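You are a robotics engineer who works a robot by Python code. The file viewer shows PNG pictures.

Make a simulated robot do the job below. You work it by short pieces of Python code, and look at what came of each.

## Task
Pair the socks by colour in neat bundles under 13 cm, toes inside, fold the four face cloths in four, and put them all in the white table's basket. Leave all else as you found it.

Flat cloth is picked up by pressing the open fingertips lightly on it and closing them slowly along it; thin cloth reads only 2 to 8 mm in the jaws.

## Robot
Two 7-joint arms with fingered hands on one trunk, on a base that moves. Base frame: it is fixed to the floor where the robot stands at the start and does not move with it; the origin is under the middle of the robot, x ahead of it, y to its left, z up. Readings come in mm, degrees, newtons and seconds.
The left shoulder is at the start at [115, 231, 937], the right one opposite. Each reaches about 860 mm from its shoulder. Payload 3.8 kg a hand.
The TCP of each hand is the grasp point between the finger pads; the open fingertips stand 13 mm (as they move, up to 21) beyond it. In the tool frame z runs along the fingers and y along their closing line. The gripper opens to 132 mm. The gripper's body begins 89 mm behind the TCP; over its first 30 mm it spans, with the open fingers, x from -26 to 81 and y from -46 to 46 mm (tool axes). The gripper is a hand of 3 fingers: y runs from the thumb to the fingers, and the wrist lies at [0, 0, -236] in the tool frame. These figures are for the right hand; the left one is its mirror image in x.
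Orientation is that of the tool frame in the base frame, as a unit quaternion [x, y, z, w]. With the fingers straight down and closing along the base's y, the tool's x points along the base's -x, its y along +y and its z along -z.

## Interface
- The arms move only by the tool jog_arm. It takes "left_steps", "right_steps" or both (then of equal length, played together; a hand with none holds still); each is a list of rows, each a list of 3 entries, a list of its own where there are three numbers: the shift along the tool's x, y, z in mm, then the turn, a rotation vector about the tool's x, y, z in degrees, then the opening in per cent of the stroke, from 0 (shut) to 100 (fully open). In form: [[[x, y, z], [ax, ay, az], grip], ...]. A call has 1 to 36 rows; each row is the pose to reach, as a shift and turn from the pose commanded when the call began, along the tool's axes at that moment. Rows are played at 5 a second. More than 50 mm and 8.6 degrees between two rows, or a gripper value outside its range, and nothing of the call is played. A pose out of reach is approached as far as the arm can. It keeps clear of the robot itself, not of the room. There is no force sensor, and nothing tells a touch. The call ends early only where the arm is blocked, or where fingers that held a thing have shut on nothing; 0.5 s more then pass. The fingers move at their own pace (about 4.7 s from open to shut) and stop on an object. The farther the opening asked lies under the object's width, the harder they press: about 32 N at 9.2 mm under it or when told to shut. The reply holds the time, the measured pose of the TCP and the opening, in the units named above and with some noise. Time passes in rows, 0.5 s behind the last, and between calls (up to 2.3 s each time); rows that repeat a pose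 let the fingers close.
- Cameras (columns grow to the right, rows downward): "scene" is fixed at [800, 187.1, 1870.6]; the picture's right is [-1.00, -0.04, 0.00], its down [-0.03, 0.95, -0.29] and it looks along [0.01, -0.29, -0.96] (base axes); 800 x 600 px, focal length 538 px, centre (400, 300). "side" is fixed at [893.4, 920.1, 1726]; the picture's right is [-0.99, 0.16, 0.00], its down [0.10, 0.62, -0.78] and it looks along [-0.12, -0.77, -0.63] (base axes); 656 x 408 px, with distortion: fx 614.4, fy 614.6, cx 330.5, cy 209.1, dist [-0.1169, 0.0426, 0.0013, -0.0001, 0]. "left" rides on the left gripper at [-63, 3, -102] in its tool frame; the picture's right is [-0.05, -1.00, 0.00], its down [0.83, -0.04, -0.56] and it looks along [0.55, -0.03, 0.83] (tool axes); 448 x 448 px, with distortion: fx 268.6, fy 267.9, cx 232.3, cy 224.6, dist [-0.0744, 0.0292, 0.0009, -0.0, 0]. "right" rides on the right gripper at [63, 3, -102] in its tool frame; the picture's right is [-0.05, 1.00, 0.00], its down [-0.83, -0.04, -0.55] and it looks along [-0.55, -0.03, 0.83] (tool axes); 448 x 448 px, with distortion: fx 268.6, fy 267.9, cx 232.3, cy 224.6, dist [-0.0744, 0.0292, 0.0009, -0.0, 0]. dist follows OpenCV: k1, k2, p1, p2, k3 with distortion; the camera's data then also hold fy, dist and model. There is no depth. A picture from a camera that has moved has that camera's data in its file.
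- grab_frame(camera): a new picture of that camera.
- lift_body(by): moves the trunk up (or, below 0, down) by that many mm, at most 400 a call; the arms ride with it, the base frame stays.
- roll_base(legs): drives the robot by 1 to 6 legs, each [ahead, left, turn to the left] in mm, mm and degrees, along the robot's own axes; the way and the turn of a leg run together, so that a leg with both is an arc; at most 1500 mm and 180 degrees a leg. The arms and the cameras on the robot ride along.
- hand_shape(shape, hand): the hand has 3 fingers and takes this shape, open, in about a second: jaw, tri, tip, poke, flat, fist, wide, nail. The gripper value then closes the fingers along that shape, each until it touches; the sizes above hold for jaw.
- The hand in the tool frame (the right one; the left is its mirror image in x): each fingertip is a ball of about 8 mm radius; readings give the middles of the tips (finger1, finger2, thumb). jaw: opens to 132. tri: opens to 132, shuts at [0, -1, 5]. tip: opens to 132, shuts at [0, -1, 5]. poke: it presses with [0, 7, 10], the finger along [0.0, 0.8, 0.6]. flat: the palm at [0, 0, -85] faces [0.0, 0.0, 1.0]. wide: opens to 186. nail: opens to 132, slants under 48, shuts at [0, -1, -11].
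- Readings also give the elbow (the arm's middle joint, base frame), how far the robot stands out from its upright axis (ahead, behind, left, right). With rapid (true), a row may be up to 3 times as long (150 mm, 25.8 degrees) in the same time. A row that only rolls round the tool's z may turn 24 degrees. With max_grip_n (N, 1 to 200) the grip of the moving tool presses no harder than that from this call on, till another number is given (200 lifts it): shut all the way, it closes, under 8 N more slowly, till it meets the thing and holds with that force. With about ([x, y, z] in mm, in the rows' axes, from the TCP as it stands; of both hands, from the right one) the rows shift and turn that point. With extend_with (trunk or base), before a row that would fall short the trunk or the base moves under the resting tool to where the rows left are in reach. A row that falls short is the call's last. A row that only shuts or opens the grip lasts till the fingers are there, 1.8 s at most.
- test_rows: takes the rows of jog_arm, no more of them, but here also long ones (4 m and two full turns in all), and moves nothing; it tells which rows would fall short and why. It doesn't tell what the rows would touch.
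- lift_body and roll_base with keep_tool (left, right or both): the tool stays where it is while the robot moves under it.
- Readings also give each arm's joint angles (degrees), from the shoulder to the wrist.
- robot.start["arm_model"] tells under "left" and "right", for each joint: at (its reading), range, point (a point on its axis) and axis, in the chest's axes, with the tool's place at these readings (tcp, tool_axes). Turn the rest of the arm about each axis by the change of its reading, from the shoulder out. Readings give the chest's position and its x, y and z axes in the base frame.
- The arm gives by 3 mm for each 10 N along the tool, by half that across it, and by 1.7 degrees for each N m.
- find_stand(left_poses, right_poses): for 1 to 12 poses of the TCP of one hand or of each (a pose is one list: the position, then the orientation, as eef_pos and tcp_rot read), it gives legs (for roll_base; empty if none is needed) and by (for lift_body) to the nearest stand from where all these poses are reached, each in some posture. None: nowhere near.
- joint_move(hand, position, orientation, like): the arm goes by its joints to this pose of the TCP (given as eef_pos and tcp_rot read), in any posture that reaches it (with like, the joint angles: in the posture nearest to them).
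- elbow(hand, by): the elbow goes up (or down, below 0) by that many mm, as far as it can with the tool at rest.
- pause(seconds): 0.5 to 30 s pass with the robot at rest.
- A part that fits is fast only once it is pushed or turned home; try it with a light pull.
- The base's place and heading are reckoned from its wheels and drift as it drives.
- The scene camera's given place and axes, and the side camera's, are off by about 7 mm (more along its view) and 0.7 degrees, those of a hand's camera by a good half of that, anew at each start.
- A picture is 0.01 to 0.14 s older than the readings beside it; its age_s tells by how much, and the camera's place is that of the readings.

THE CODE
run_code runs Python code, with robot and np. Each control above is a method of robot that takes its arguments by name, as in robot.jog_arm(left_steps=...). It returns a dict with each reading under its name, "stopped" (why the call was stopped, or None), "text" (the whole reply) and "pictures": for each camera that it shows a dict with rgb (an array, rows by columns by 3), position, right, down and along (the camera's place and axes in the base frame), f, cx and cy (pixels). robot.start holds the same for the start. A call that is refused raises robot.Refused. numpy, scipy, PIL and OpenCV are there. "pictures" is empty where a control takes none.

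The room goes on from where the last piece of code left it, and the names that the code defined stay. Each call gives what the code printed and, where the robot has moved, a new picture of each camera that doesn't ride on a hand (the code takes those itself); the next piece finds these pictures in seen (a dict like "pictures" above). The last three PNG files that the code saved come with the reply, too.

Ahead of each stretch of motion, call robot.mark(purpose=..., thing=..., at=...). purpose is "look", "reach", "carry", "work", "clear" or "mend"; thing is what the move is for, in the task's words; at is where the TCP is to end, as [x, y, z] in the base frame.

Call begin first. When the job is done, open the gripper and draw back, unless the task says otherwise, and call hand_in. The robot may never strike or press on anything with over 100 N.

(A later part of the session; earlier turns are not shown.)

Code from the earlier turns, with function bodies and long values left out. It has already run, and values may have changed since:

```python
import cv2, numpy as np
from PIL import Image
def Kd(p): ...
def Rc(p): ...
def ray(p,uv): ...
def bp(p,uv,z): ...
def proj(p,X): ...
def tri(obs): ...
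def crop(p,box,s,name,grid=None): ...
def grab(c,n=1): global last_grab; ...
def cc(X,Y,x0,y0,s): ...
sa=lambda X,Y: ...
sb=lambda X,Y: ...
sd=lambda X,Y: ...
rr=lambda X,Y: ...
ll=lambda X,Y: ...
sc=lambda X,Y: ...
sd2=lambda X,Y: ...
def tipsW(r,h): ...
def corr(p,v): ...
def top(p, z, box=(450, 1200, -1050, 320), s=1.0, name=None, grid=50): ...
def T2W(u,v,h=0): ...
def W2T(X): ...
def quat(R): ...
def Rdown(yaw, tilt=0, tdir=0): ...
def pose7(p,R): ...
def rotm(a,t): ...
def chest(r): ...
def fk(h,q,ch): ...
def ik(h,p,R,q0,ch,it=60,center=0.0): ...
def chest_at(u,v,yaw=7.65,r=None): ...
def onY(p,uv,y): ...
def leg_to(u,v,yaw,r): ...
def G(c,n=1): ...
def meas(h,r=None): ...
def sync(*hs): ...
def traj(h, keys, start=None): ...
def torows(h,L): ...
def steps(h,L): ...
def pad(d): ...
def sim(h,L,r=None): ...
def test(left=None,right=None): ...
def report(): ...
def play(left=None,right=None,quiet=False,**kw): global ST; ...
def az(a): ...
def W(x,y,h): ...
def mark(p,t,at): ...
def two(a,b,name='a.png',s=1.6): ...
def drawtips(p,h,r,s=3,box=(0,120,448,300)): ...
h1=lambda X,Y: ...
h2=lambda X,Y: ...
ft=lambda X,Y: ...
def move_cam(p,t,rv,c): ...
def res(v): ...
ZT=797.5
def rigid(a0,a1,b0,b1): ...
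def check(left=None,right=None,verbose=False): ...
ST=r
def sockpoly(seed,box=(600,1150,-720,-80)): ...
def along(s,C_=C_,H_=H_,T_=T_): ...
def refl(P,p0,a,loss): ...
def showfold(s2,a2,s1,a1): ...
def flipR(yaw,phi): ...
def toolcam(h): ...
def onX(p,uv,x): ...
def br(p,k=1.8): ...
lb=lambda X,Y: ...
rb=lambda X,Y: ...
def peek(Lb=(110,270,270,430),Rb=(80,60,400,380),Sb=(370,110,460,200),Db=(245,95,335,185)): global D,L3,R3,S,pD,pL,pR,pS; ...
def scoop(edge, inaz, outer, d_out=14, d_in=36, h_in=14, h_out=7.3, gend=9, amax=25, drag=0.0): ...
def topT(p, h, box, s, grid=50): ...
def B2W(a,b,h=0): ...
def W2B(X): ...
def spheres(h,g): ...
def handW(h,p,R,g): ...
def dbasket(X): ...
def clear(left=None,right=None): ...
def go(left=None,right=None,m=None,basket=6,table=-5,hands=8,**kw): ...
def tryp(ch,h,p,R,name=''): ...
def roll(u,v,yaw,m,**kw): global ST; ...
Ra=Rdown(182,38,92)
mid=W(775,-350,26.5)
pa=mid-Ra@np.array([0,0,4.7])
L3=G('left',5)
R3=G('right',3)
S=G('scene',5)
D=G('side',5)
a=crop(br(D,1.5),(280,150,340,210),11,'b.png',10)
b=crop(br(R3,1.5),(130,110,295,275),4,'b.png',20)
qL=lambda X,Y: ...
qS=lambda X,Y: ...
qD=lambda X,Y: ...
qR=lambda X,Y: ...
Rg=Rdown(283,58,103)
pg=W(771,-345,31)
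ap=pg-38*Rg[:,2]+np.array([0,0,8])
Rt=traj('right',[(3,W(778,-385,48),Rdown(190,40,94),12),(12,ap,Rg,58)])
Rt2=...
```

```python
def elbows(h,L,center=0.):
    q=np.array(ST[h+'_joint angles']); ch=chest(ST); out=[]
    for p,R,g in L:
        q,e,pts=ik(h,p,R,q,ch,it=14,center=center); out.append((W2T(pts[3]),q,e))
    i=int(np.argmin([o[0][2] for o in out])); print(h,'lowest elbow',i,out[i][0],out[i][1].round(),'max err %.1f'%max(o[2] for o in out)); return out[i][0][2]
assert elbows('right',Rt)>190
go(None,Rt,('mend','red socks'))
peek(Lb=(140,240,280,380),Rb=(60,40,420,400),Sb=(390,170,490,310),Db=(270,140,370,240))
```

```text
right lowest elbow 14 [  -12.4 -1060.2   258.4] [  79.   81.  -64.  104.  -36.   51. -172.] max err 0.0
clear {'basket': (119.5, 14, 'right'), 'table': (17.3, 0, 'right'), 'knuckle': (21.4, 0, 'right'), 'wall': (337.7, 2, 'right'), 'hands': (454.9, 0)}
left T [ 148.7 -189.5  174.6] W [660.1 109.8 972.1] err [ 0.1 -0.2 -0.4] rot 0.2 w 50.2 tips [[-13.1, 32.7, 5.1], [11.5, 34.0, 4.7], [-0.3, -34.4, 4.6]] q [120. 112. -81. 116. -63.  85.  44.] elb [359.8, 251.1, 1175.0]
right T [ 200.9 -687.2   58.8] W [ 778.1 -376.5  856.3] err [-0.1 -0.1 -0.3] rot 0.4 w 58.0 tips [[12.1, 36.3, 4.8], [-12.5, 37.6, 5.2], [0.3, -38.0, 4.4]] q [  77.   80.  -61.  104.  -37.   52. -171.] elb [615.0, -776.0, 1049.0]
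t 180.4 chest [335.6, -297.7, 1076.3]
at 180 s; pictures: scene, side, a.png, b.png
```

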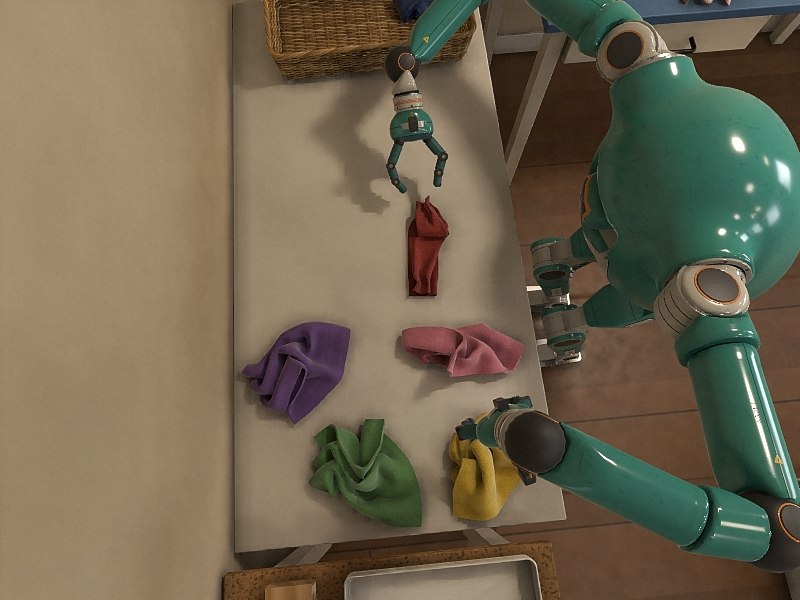

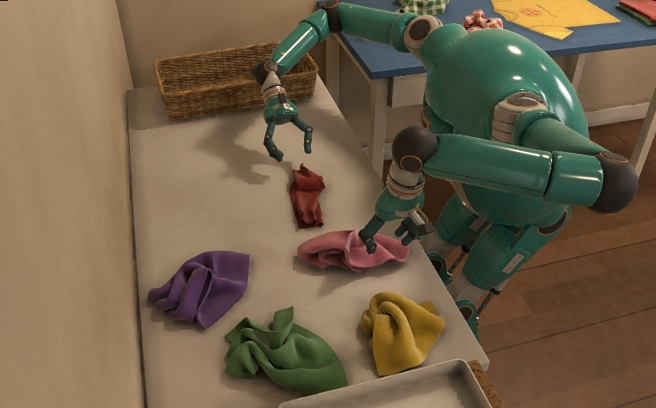

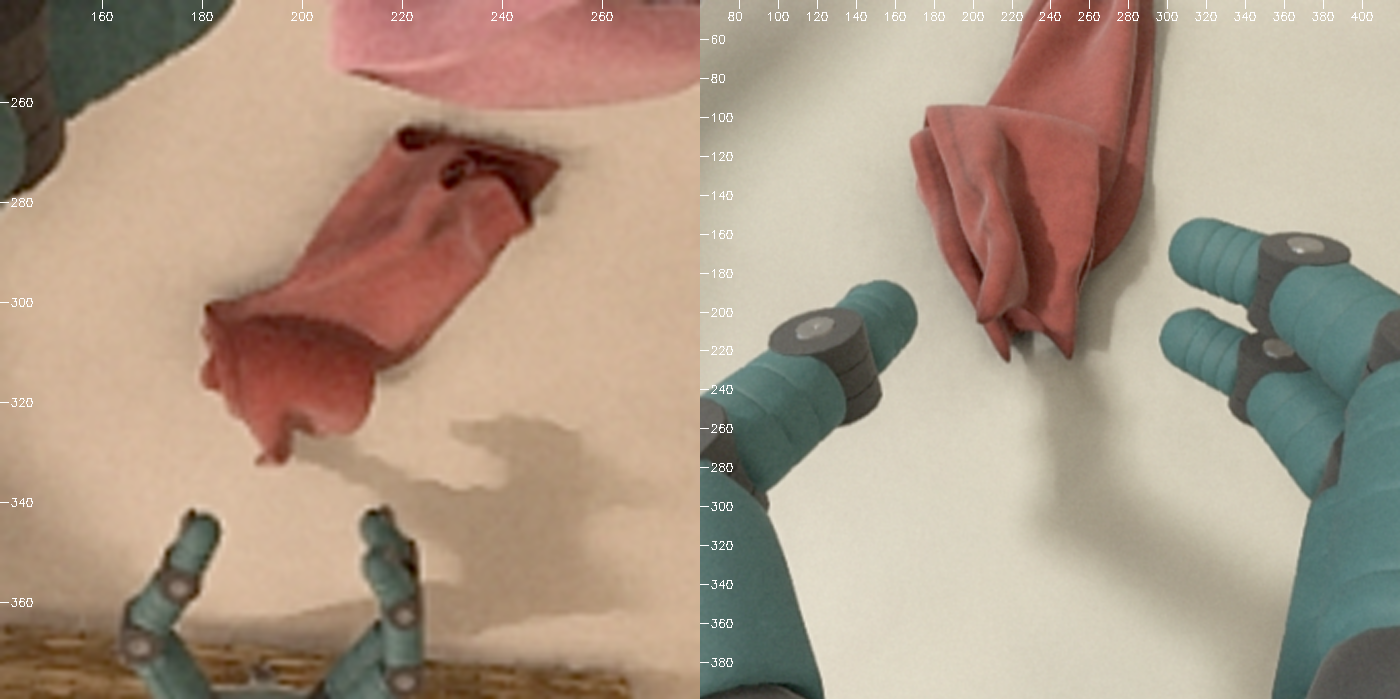

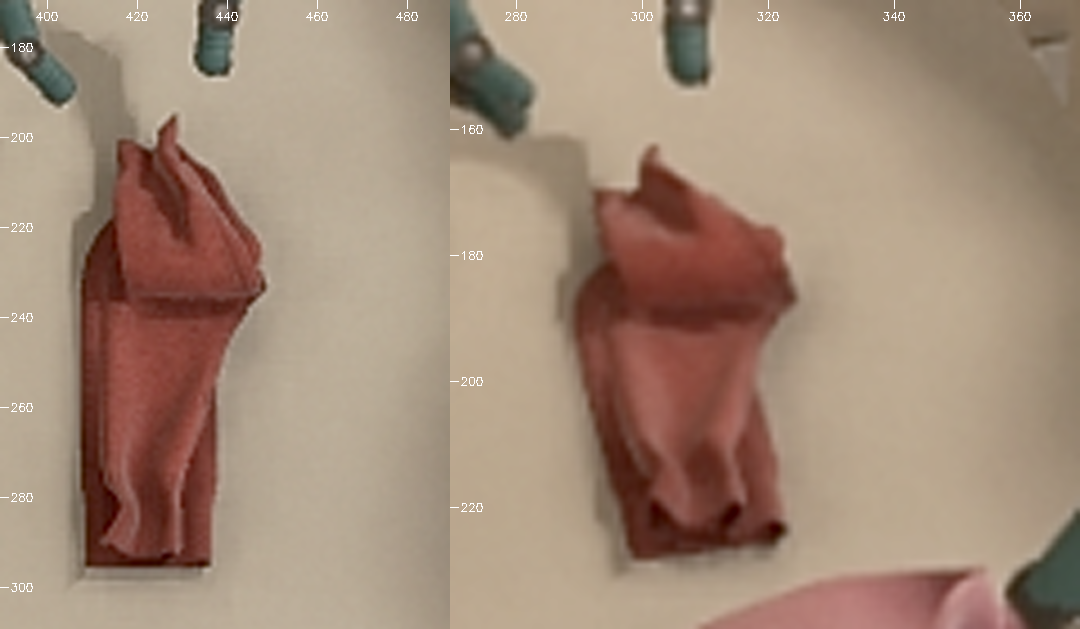

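```python
for n_,o in {'near up':[(R3,pR(982,322)),(S,pS(174,116)),(D,pD(654,146))],'near low':[(R3,pR(1008,362)),(D,pD(648,156))],'far':[(R3,pR(1072,358)),(S,pS(122,141)),(D,pD(596,192))]}.items():
    X,e=tri(o); print(n_,X[:2],round(X[2]-ZT),e)
Rg=Rdown(280,54,100); pg=W(767,-345,28)
Rt=traj('right',[(4,pg,Rg,56),(11,None,None,0),(2,None,None,0)])
assert elbows('right',Rt)>190
go(None,Rt,('reach','red socks'))
peek(Lb=(140,240,280,380),Rb=(60,40,420,400),Sb=(390,170,490,310),Db=(270,140,370,240))
```

```text
near up [ 758.8 -367.5] 32 [1.6, 0.9, 0.8]
near low [ 763.4 -374.1] 22 [2.0, 2.0]
far [ 783.8 -364.8] 12 [0.7, 1.0, 0.8]
right lowest elbow 2 [   -2.  -1052.9   245.7] [  79.   78.  -65.  108.  -45.   44. -163.] max err 0.0
clear {'basket': (125.9, 0, 'right'), 'table': (7.4, 16, 'right'), 'knuckle': (17.5, 3, 'right'), 'wall': (349.4, 0, 'right'), 'hands': (447.3, 16)}
left T [ 148.6 -189.4  174.7] W [660.  109.9 972.2] err [ 0.  -0.1 -0.3] rot 0.2 w 50.2 tips [[-13.1, 32.7, 5.1], [11.5, 34.0, 4.7], [-0.3, -34.4, 4.6]] q [119. 112. -82. 116. -63.  85.  44.] elb [360.0, 251.1, 1177.1]
right T [ 194.3 -654.2   28.7] W [ 767.2 -344.7  826.2] err [0.2 0.3 0.7] rot 0.3 w 7.6 tips [[11.7, 5.5, 2.5], [-11.4, 8.8, 4.4], [-0.2, -4.8, 0.4]] q [  77.   77.  -64.  109.  -49.   43. -159.] elb [624.9, -765.1, 1038.1]
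t 185.2 chest [335.1, -297.6, 1078.1]
at 186 s; pictures: scene, side, a.png, b.png
```

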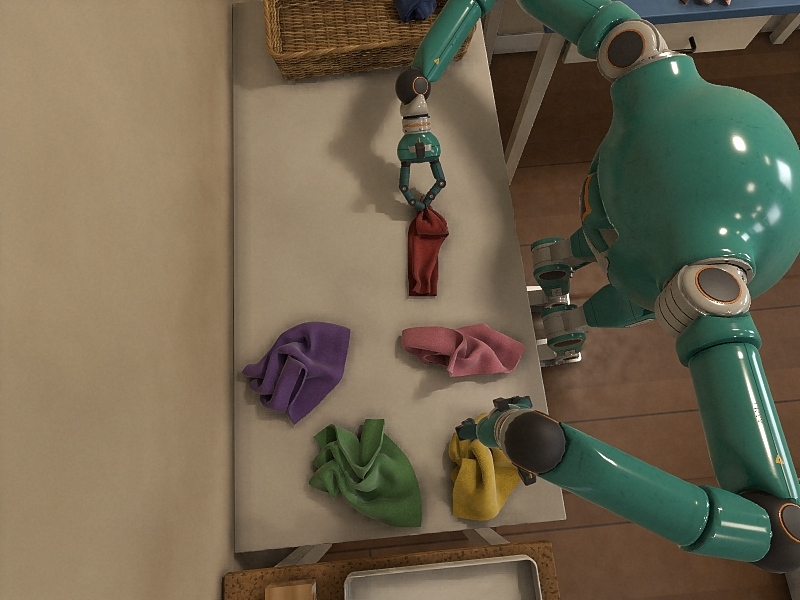

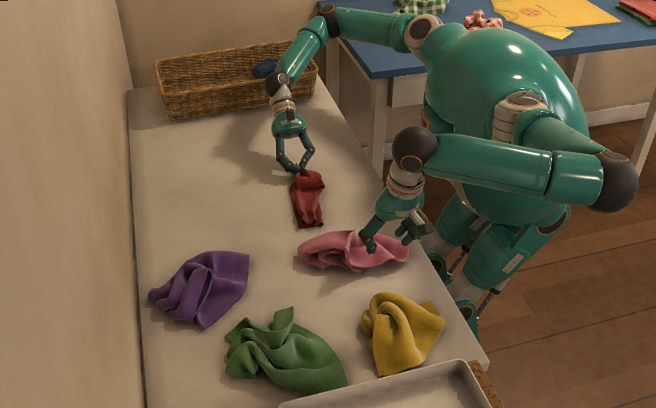

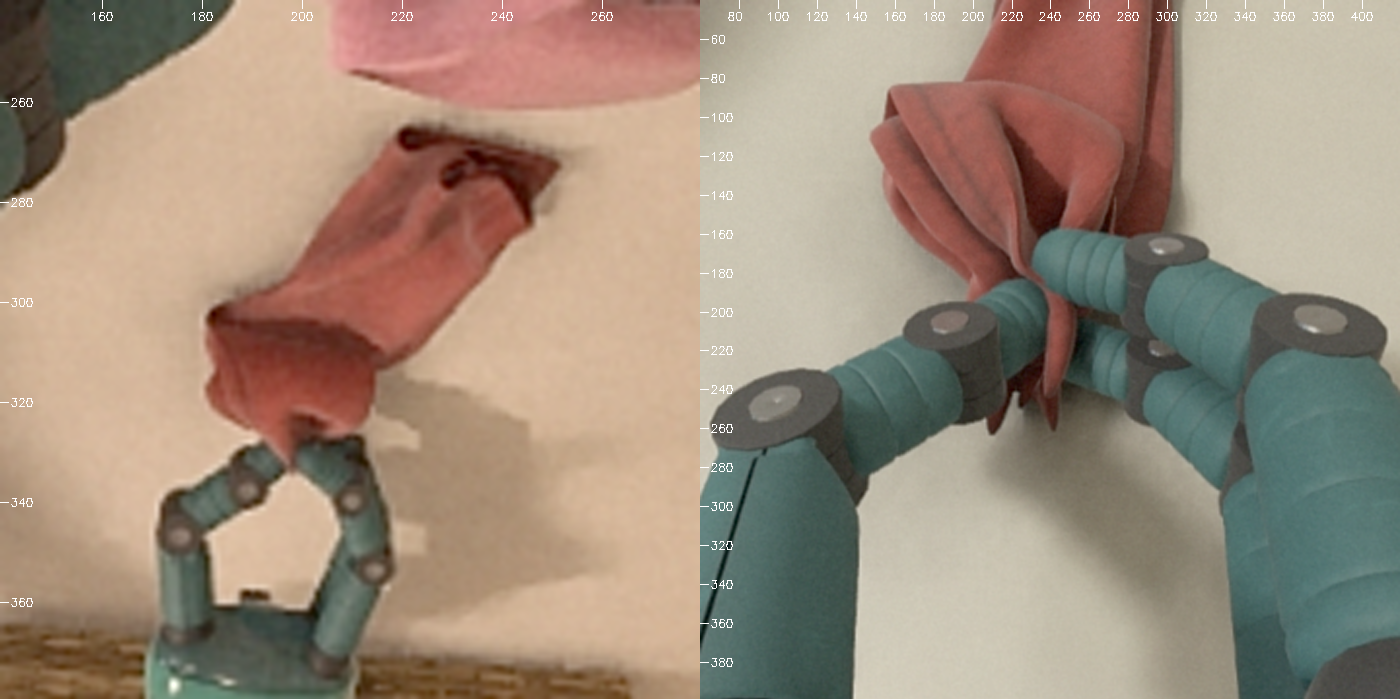

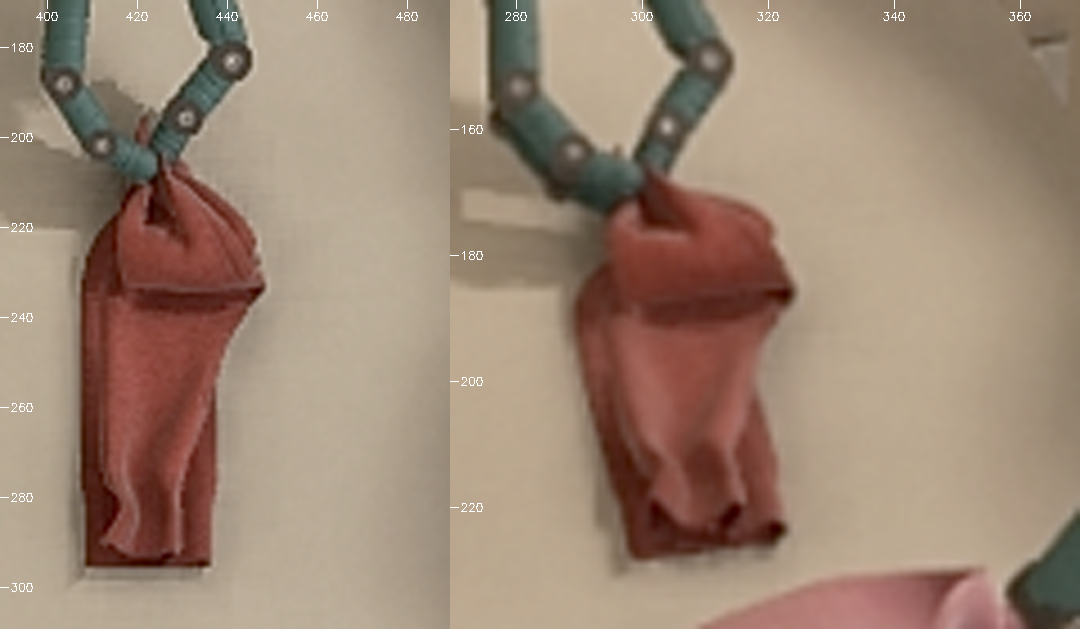

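```python
Rt=traj('right',[(4,W(764,-343,68),Rdown(277,26,97),0),(4,W(757,-326,97),Rdown(272,3,-88),0),(4,W(754,-296,92),Rdown(266,30,-94),0),(3,W(756,-266,70),Rdown(262,48,-98),0)])
assert elbows('right',Rt)>190
go(None,Rt,('work','red socks'))
peek(Lb=(140,240,280,380),Rb=(0,0,448,448),Sb=(390,170,490,310),Db=(270,140,370,240))
```

```text
right lowest elbow 0 [    7.7 -1046.8   264. ] [  85.   78.  -68.  112.  -58.   44. -147.] max err 0.0
clear {'basket': (178.3, 0, 'right'), 'table': (15.3, 0, 'right'), 'knuckle': (27.2, 0, 'right'), 'wall': (332.0, 14, 'right'), 'hands': (174.0, 14)}
left T [ 148.6 -189.4  175.1] W [660.  109.9 972.6] err [ 0.  -0.1  0.1] rot 0.2 w 50.2 tips [[-13.1, 32.7, 5.1], [11.5, 34.0, 4.7], [-0.3, -34.4, 4.6]] q [119. 112. -82. 116. -63.  85.  44.] elb [360.0, 251.1, 1177.9]
right T [ 193.4 -574.4   71.2] W [ 755.6 -265.7  868.7] err [-0.4  0.3  1.2] rot 0.3 w 6.8 tips [[11.7, 5.5, 2.5], [-11.4, 8.8, 4.4], [-0.2, -4.7, 0.1]] q [ 133.    7. -114.   57.  -61.  112.  -99.] elb [678.1, -349.0, 1140.9]
t 192.3 chest [334.8, -297.7, 1078.7]
at 192 s; pictures: scene, side, a.png, b.png
```

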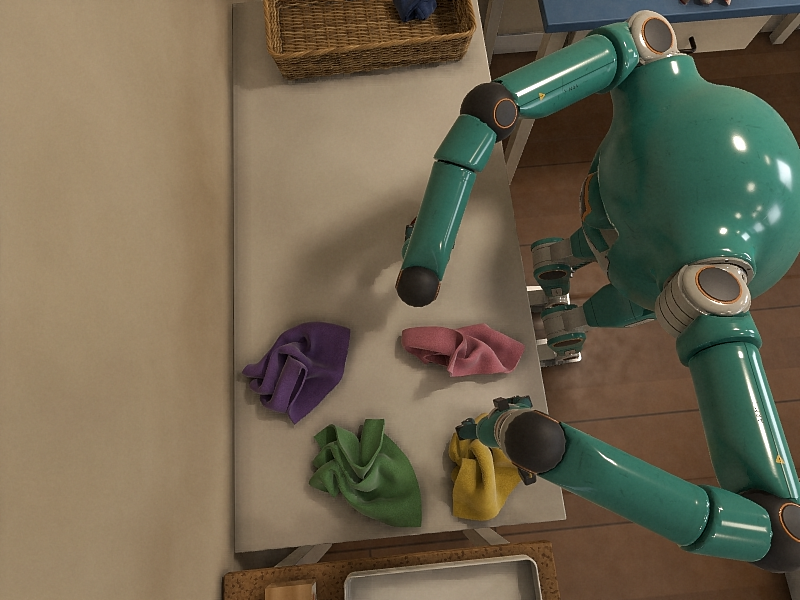

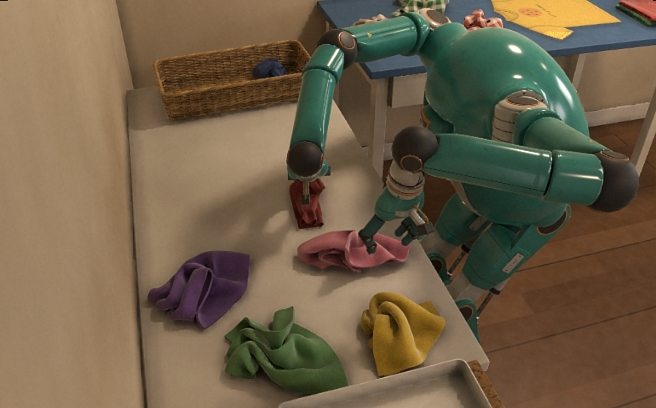

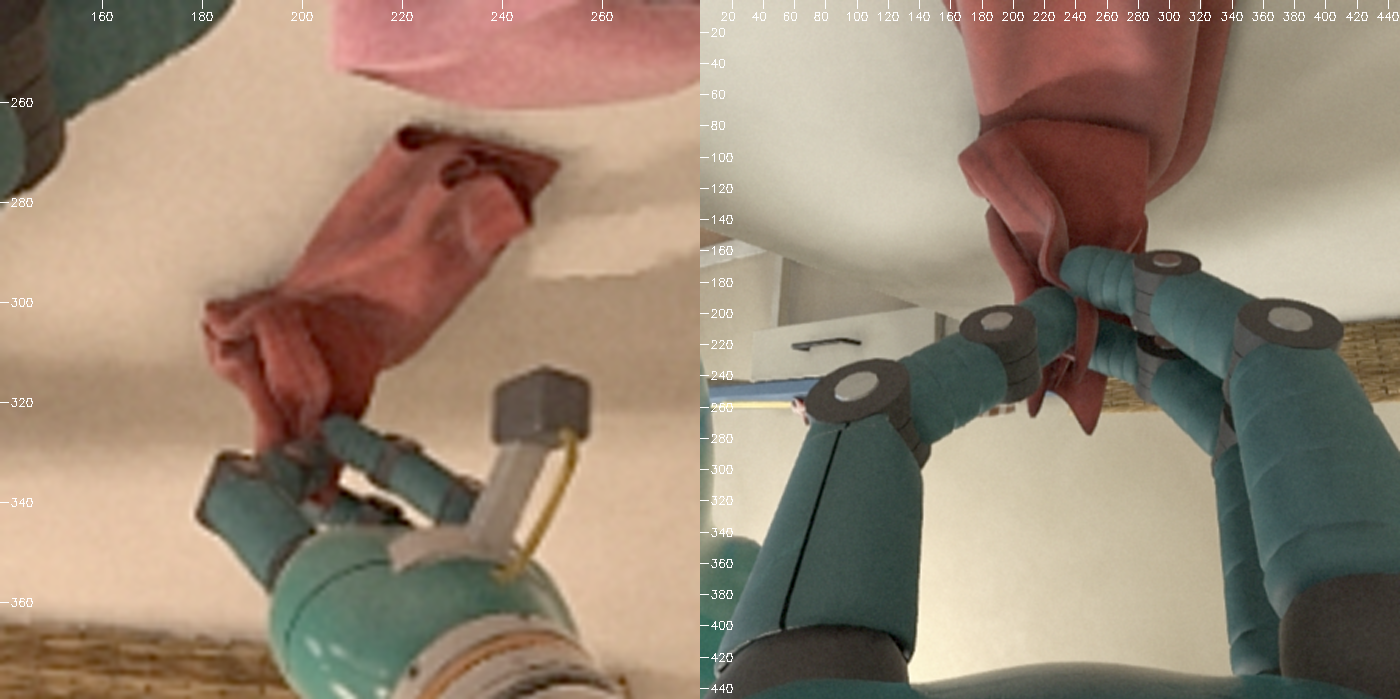

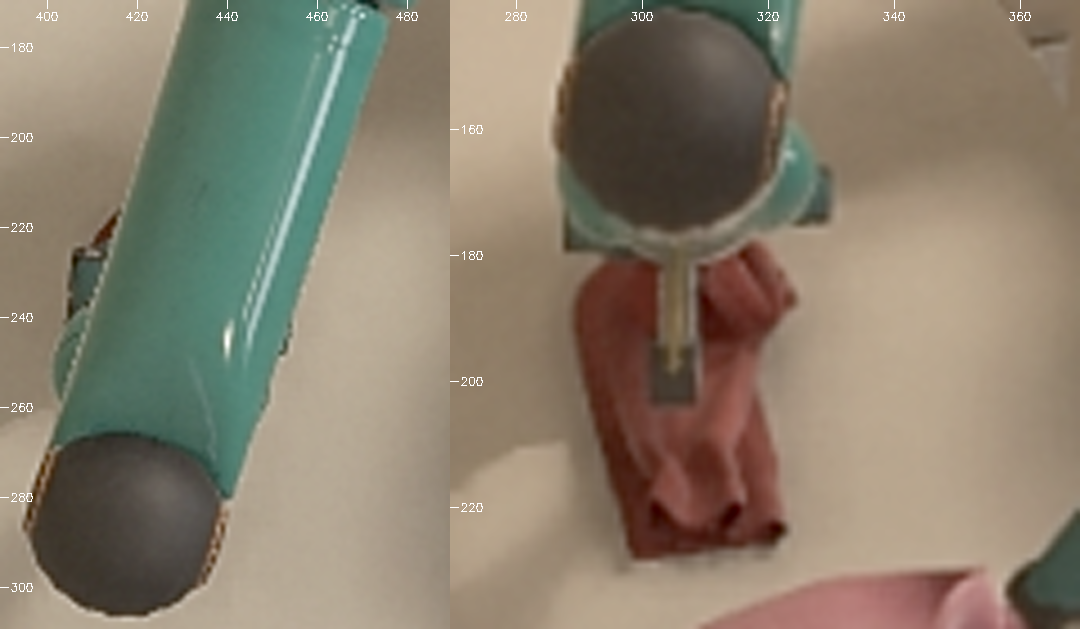

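```python
print(bp(R3,pR(1050,118),ZT+14),bp(R3,pR(1148,135),ZT+14),tri([(R3,pR(959,158)),(D,pD(770,332))]))
Rt=traj('right',[(3,W(754,-296,80),Rdown(261,50,-99),0),(2,W(754,-298,72),Rdown(261,52,-99),0),(8,None,None,44)])
assert elbows('right',Rt)>190
go(None,Rt,('work','red socks'))
peek(Lb=(140,240,280,380),Rb=(0,0,448,448),Sb=(390,170,490,310),Db=(270,140,370,240))
```

```text
[ 753.8 -255.7  811.5] [ 781.6 -269.7  811.5] (array([ 729.9, -245.8,  824.8]), [1.7, 1.7])
right lowest elbow 0 [ 107.4 -653.7  348. ] [ 133.    9. -114.   60.  -61.  112.  -98.] max err 0.0
clear {'basket': (392.9, 12, 'right'), 'table': (51.5, 12, 'right'), 'knuckle': (62.2, 12, 'right'), 'wall': (332.2, 4, 'right'), 'hands': (180.4, 0)}
left T [ 148.6 -189.4  174.7] W [660.  109.9 972.2] err [ 0.  -0.1 -0.3] rot 0.2 w 50.2 tips [[-13.1, 32.7, 5.1], [11.5, 34.0, 4.7], [-0.3, -34.4, 4.6]] q [119. 112. -82. 116. -63.  84.  44.] elb [360.0, 251.1, 1177.9]
right T [ 187.6 -605.9   72. ] W [ 754.1 -297.7  869.5] err [0.1 0.3 0. ] rot 0.2 w 41.8 tips [[12.0, 29.5, 5.9], [-11.9, 29.7, 6.0], [0.1, -30.1, 4.4]] q [ 134.    9. -118.   63.  -58.  111.  -98.] elb [682.0, -360.1, 1150.9]
t 196.7 chest [334.7, -297.6, 1079.3]
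at 197 s; pictures: scene, side, a.png, b.png
```

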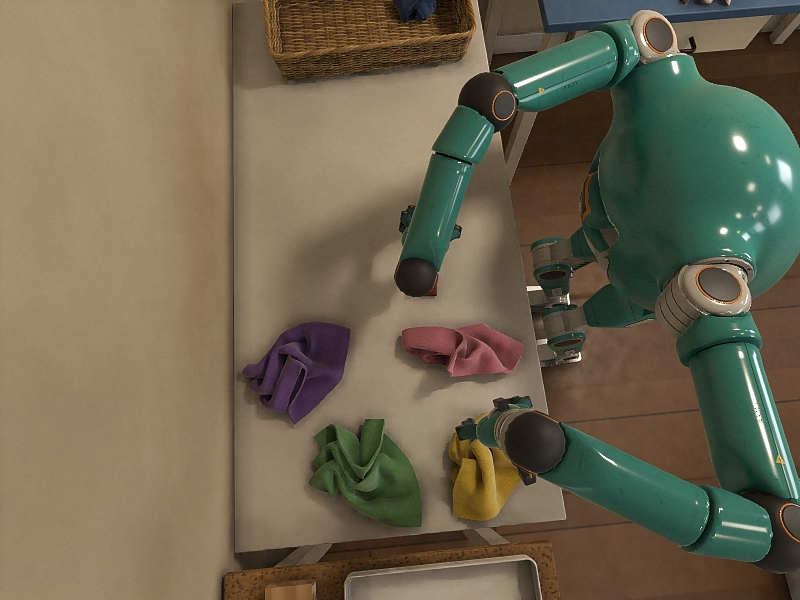

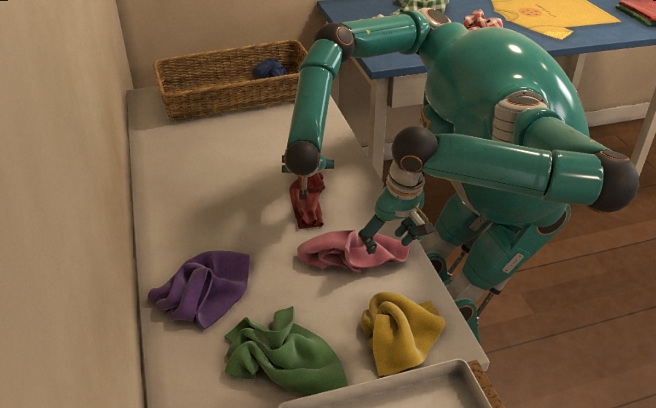

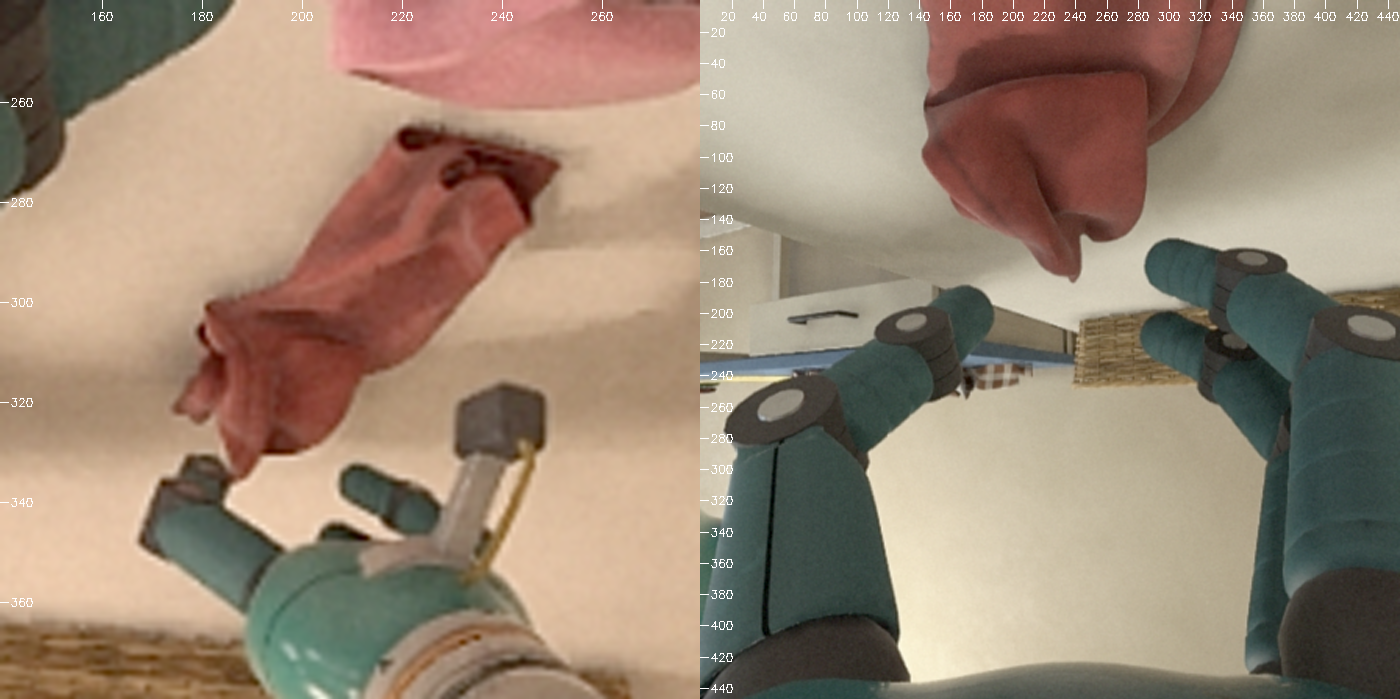

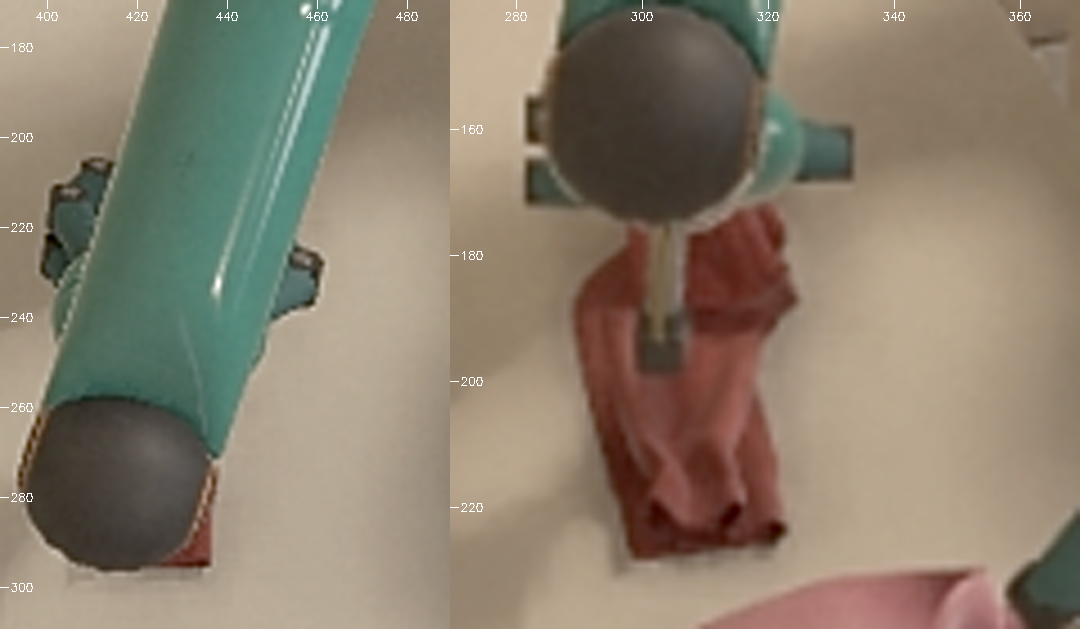

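```python
for n_,o in {'tip':[(R3,pR(1073,281)),(L3,pL(240,478))],'far shoulder':[(R3,pR(1125,237)),(L3,pL(305,450))],'hinge far':[(R3,pR(1143,73)),(L3,pL(372,345))],'hinge near':[(R3,pR(925,104)),(L3,pL(206,308)),(D,pD(797,298))],'near2':[(R3,pR(960,215)),(L3,pL(174,410))]}.items():
    X,e=tri(o); print(n_,X[:2],round(X[2]-ZT),e)
```

```text
tip [ 748.1 -342.9] 51 [0.3, 0.3]
far shoulder [ 770.  -329.2] 40 [0.2, 0.2]
hinge far [ 778.4 -277.3] 16 [0.3, 0.3]
hinge near [ 713.8 -288.8] 7 [1.8, 1.3, 1.2]
near2 [ 713.2 -317.1] 34 [4.4, 4.4]
at 197 s; pictures: none, as the robot has not moved
```

```python
Rv=Rdown(265,10,85)
Rt=traj('right',[(4,W(748,-372,78),Rdown(263,22,-97),26),(4,W(746,-392,30),Rv,8),(3,W(746,-353,21),Rv,None)])
assert elbows('right',Rt)>190
go(None,Rt,('mend','red socks'))
peek(Lb=(140,240,280,380),Rb=(0,0,448,448),Sb=(390,170,490,310),Db=(270,140,370,240))
```

```text
right lowest elbow 0 [ 114.3 -697.3  385.7] [ 137.   18. -117.   75.  -58.  102.  -94.] max err 0.0
clear {'basket': (257.5, 7, 'right'), 'table': (6.0, 10, 'right'), 'knuckle': (23.7, 10, 'right'), 'wall': (342.5, 0, 'right'), 'hands': (217.6, 0)}
left T [ 148.6 -189.5  174.7] W [660.  109.8 972.2] err [ 0.  -0.2 -0.3] rot 0.2 w 50.2 tips [[-13.1, 32.7, 5.1], [11.5, 34.0, 4.7], [-0.3, -34.4, 4.6]] q [119. 112. -82. 116. -63.  85.  44.] elb [360.0, 251.0, 1176.1]
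right T [ 171.8 -658.9   20.6] W [ 745.5 -352.4  818.1] err [-0.5  0.6 -0.4] rot 0.2 w 7.6 tips [[12.0, 12.0, 5.3], [-12.0, 12.8, 4.7], [0.1, -12.7, 3.7]] q [ 133.   63. -113.  121.  -82.   50.  -90.] elb [689.0, -648.0, 1197.2]
t 199.5 chest [335.2, -297.5, 1076.9]
at 199 s; pictures: scene, side, a.png, b.png
```

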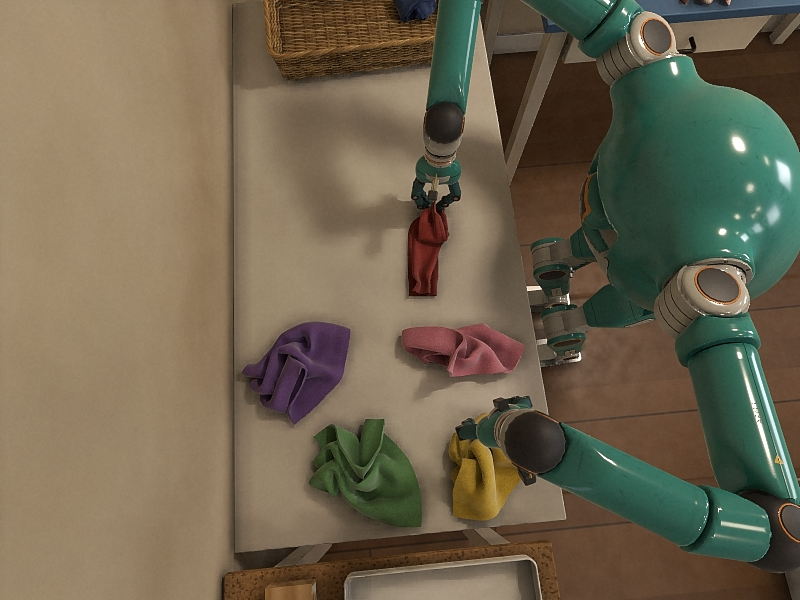

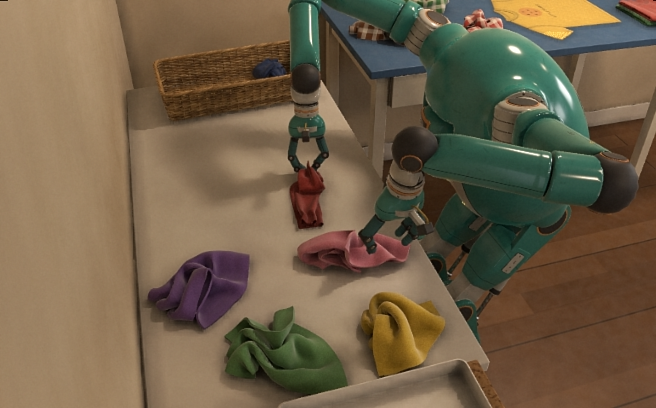

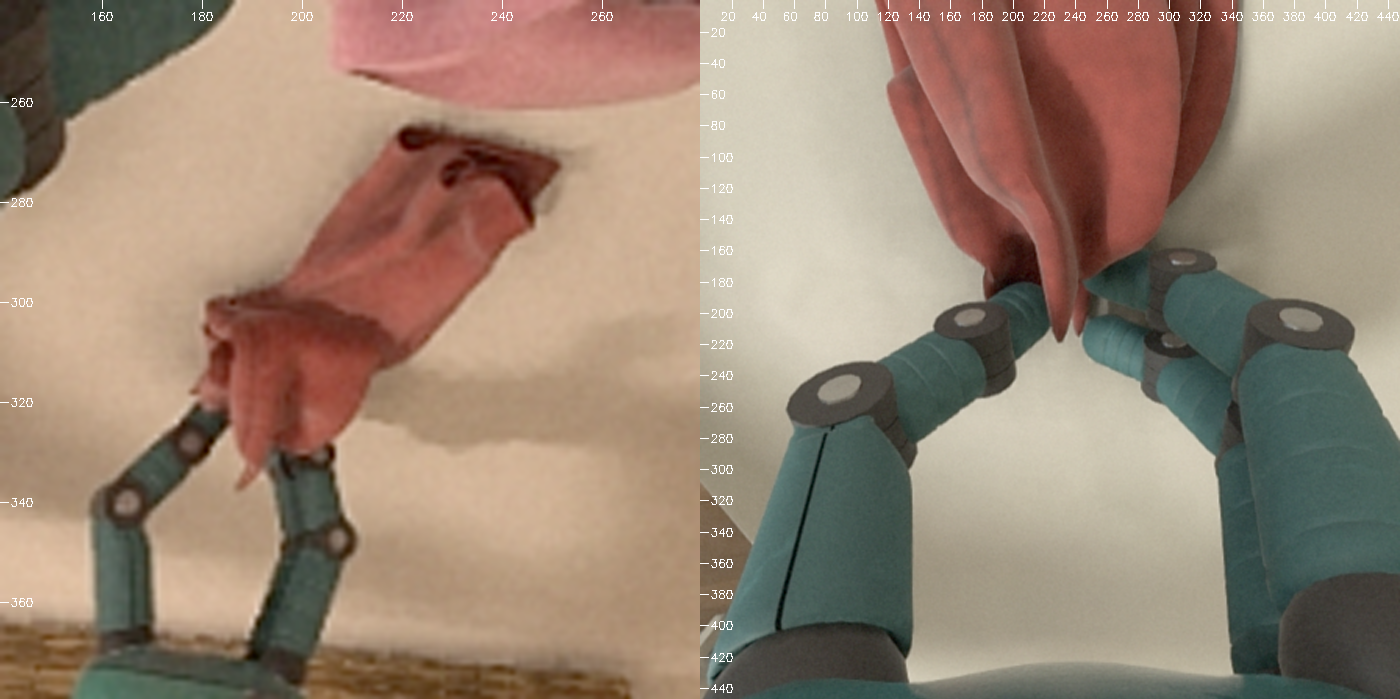

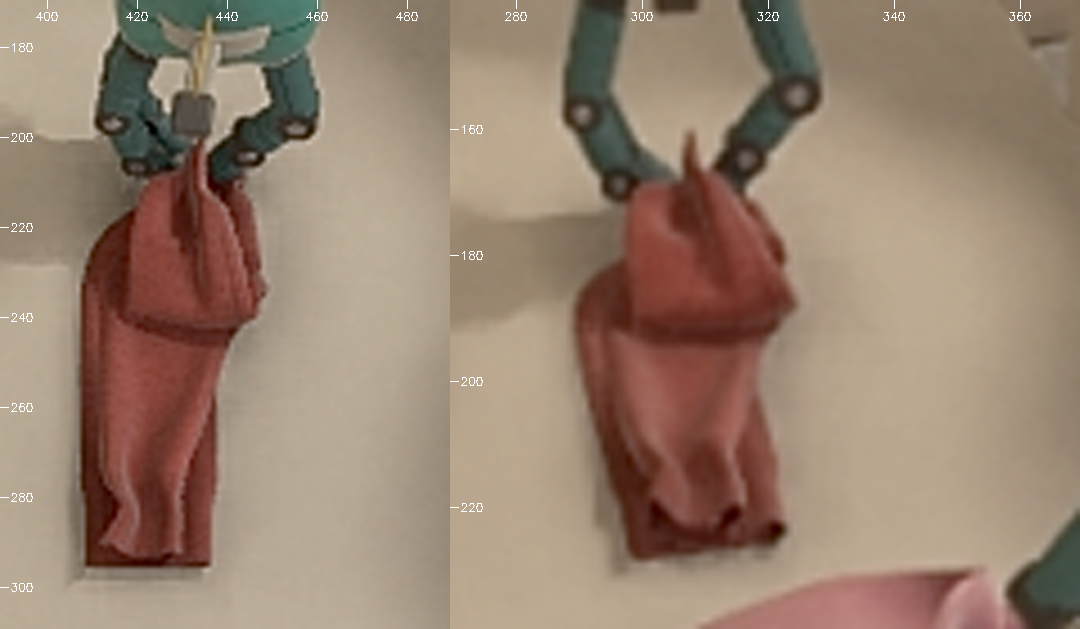

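```python
Rt=traj('right',[(3,W(744,-350,46),None,None),(3,W(746,-328,64),Rdown(265,0,85),None),(3,W(750,-298,70),Rdown(265,14,-95),None)])
assert elbows('right',Rt)>190
go(None,Rt,('work','red socks'))
peek(Lb=(140,240,280,380),Rb=(0,0,448,448),Sb=(390,170,490,310),Db=(270,140,370,240))
```

```text
right lowest elbow 0 [  73.2 -946.6  402.4] [ 133.   64. -113.  121.  -81.   51.  -91.] max err 0.0
clear {'basket': (295.6, 0, 'right'), 'table': (12.8, 0, 'right'), 'knuckle': (30.5, 0, 'right'), 'wall': (377.0, 8, 'right'), 'hands': (288.8, 8)}
left T [ 148.7 -189.7  174.8] W [660.1 109.6 972.3] err [ 0.1 -0.4 -0.2] rot 0.2 w 50.2 tips [[-13.1, 32.7, 5.1], [11.5, 34.0, 4.7], [-0.3, -34.4, 4.6]] q [119. 112. -82. 116. -63.  85.  44.] elb [360.0, 251.0, 1176.1]
right T [ 182.9 -605.9   70.2] W [ 749.4 -298.4  867.7] err [-0.6 -0.4  0.2] rot 0.4 w 7.6 tips [[12.0, 12.0, 5.3], [-12.0, 12.8, 4.7], [0.1, -12.7, 3.7]] q [ 141.   39. -110.   99.  -65.   76.  -90.] elb [703.1, -505.9, 1226.1]
t 201.8 chest [335.2, -297.6, 1077.1]
at 202 s; pictures: scene, side, a.png, b.png
```

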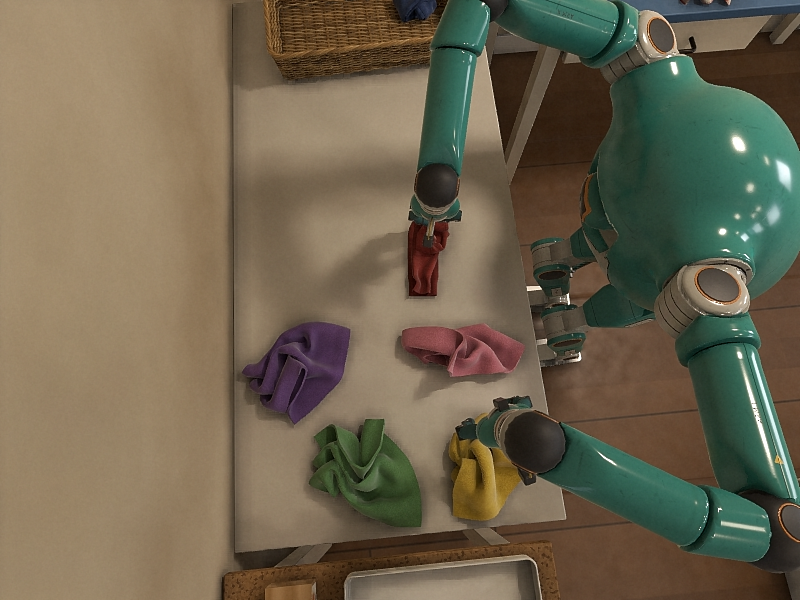

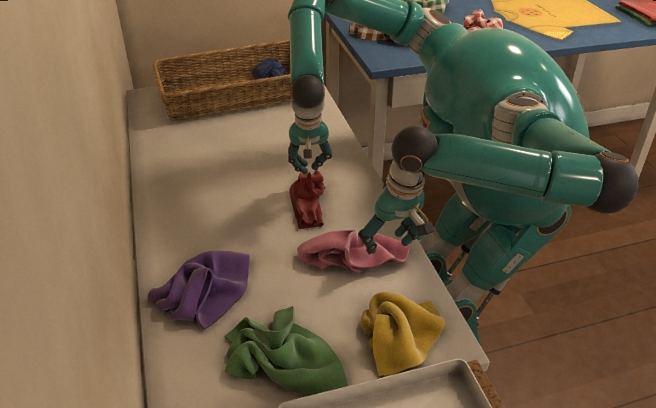

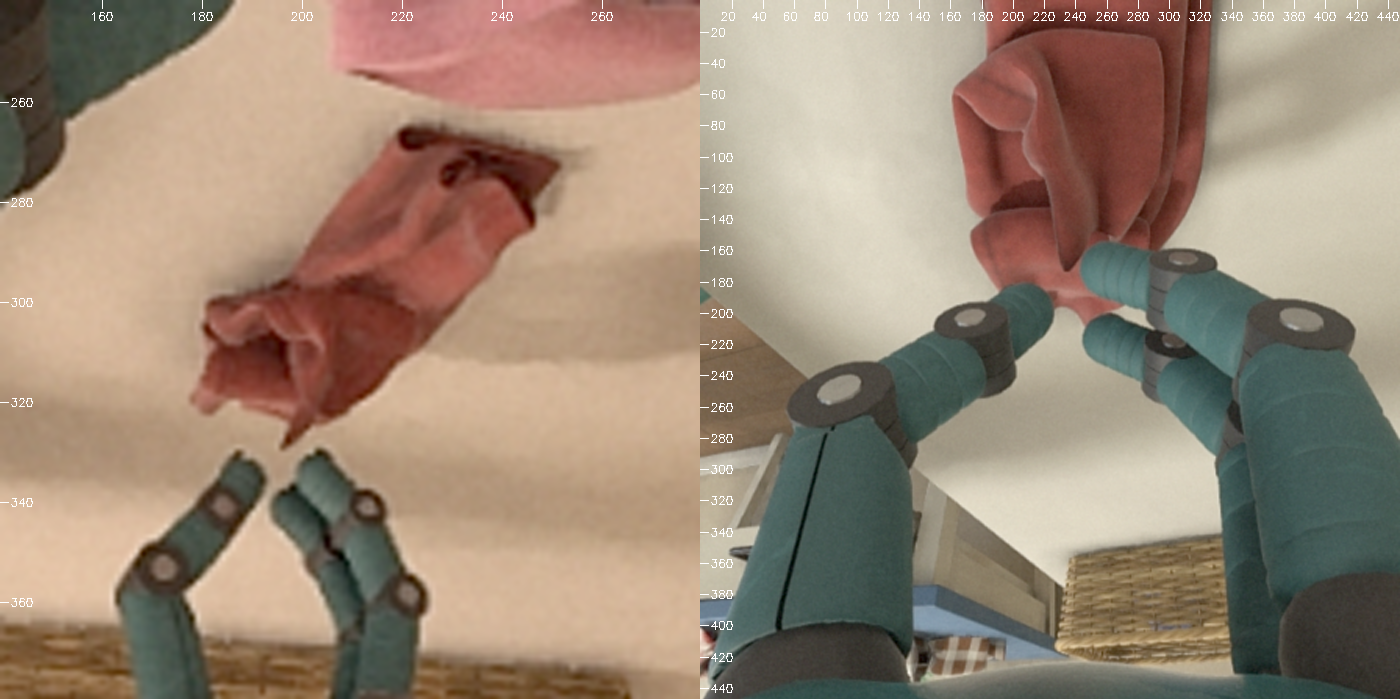

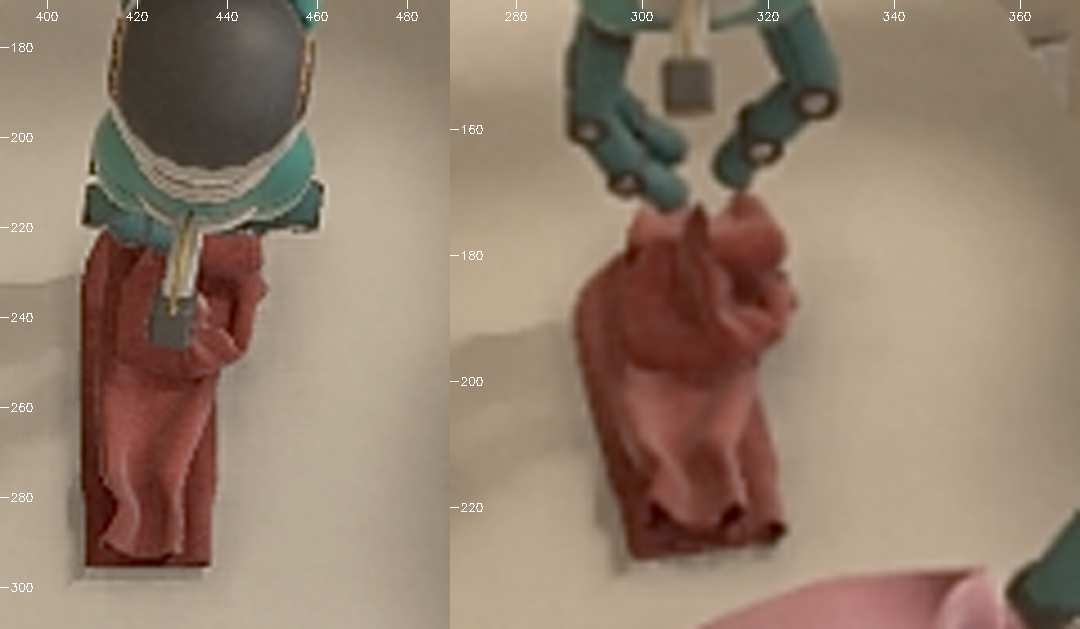

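```python
for n_,o in {'U horn':[(R3,pR(1070,270)),(L3,pL(283,447)),(D,pD(699,205))],'U far shoulder':[(R3,pR(1160,165)),(D,pD(622,270))],'U hinge far':[(R3,pR(1158,38)),(D,pD(640,365))],
 'U hinge near':[(R3,pR(953,95)),(D,pD(765,335))],'L near shoulder':[(R3,pR(972,240)),(D,pD(783,245)),(L3,pL(193,400))],'L near horn':[(R3,pR(1005,295)),(D,pD(742,192))]}.items():
    X,e=tri(o); print(n_,X[:2],round(X[2]-ZT),e)
Image.fromarray(top(R3,ZT+25,(670,830,-400,-200),4,grid=20)[0]).save('a.png')
```

```text
U horn [ 750.6 -292.2] 56 [0.7, 0.6, 1.1]
U far shoulder [ 781.2 -273. ] 40 [1.9, 1.9]
U hinge far [ 781.3 -245.7] 16 [1.5, 1.5]
U hinge near [ 727.1 -249.3] 23 [4.1, 4.1]
L near shoulder [ 717.6 -287.6] 41 [2.1, 4.9, 6.1]
L near horn [ 730.8 -299.1] 55 [2.2, 2.2]
at 202 s; pictures: a.png
```

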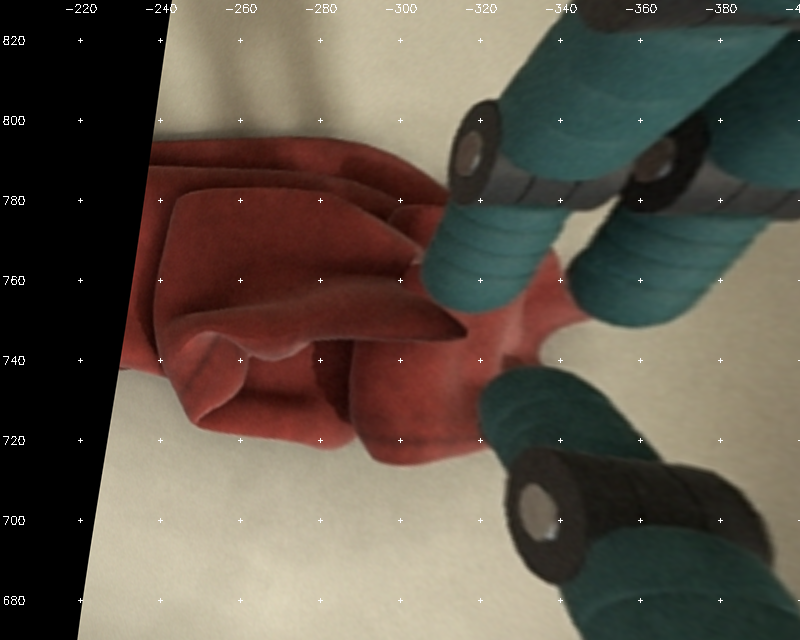

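```python
Rv=Rdown(266,8,86)
Rt=traj('right',[(8,W(759,-281,76),Rv,50),(3,W(761,-278,47),Rv,50),(10,None,None,0),(2,None,None,0),(3,W(755,-303,56),None,None),(3,W(744,-332,46),Rdown(262,12,82),None)])
assert elbows('right',Rt)>190
go(None,Rt,('mend','red socks'))
peek(Lb=(140,240,280,380),Rb=(0,0,448,448),Sb=(390,170,490,310),Db=(270,140,370,240))
```

```text
right lowest elbow 15 [ 104.3 -876.8  407. ] [ 135.   51. -108.  109.  -74.   55.  -91.] max err 0.0
clear {'basket': (315.7, 28, 'right'), 'table': (30.6, 28, 'right'), 'knuckle': (48.2, 28, 'right'), 'wall': (357.4, 10, 'right'), 'hands': (297.4, 0)}
left T [ 148.6 -189.3  174.7] W [660.  110.  972.2] err [ 0.   0.  -0.3] rot 0.2 w 50.2 tips [[-13.1, 32.7, 5.1], [11.5, 34.0, 4.7], [-0.3, -34.4, 4.6]] q [119. 112. -82. 116. -63.  85.  44.] elb [360.0, 251.1, 1175.2]
right T [ 172.7 -637.8   46.4] W [ 743.6 -331.3  843.9] err [-0.4  0.7  0.4] rot 0.2 w 0.6 tips [[12.2, 0.9, 1.0], [-11.6, 6.7, 3.7], [-0.4, -0.6, -1.4]] q [ 135.   63. -111.  121.  -79.   50.  -86.] elb [686.0, -643.0, 1207.8]
t 209.0 chest [335.4, -297.3, 1076.4]
at 209 s; pictures: scene, side, a.png, b.png
```

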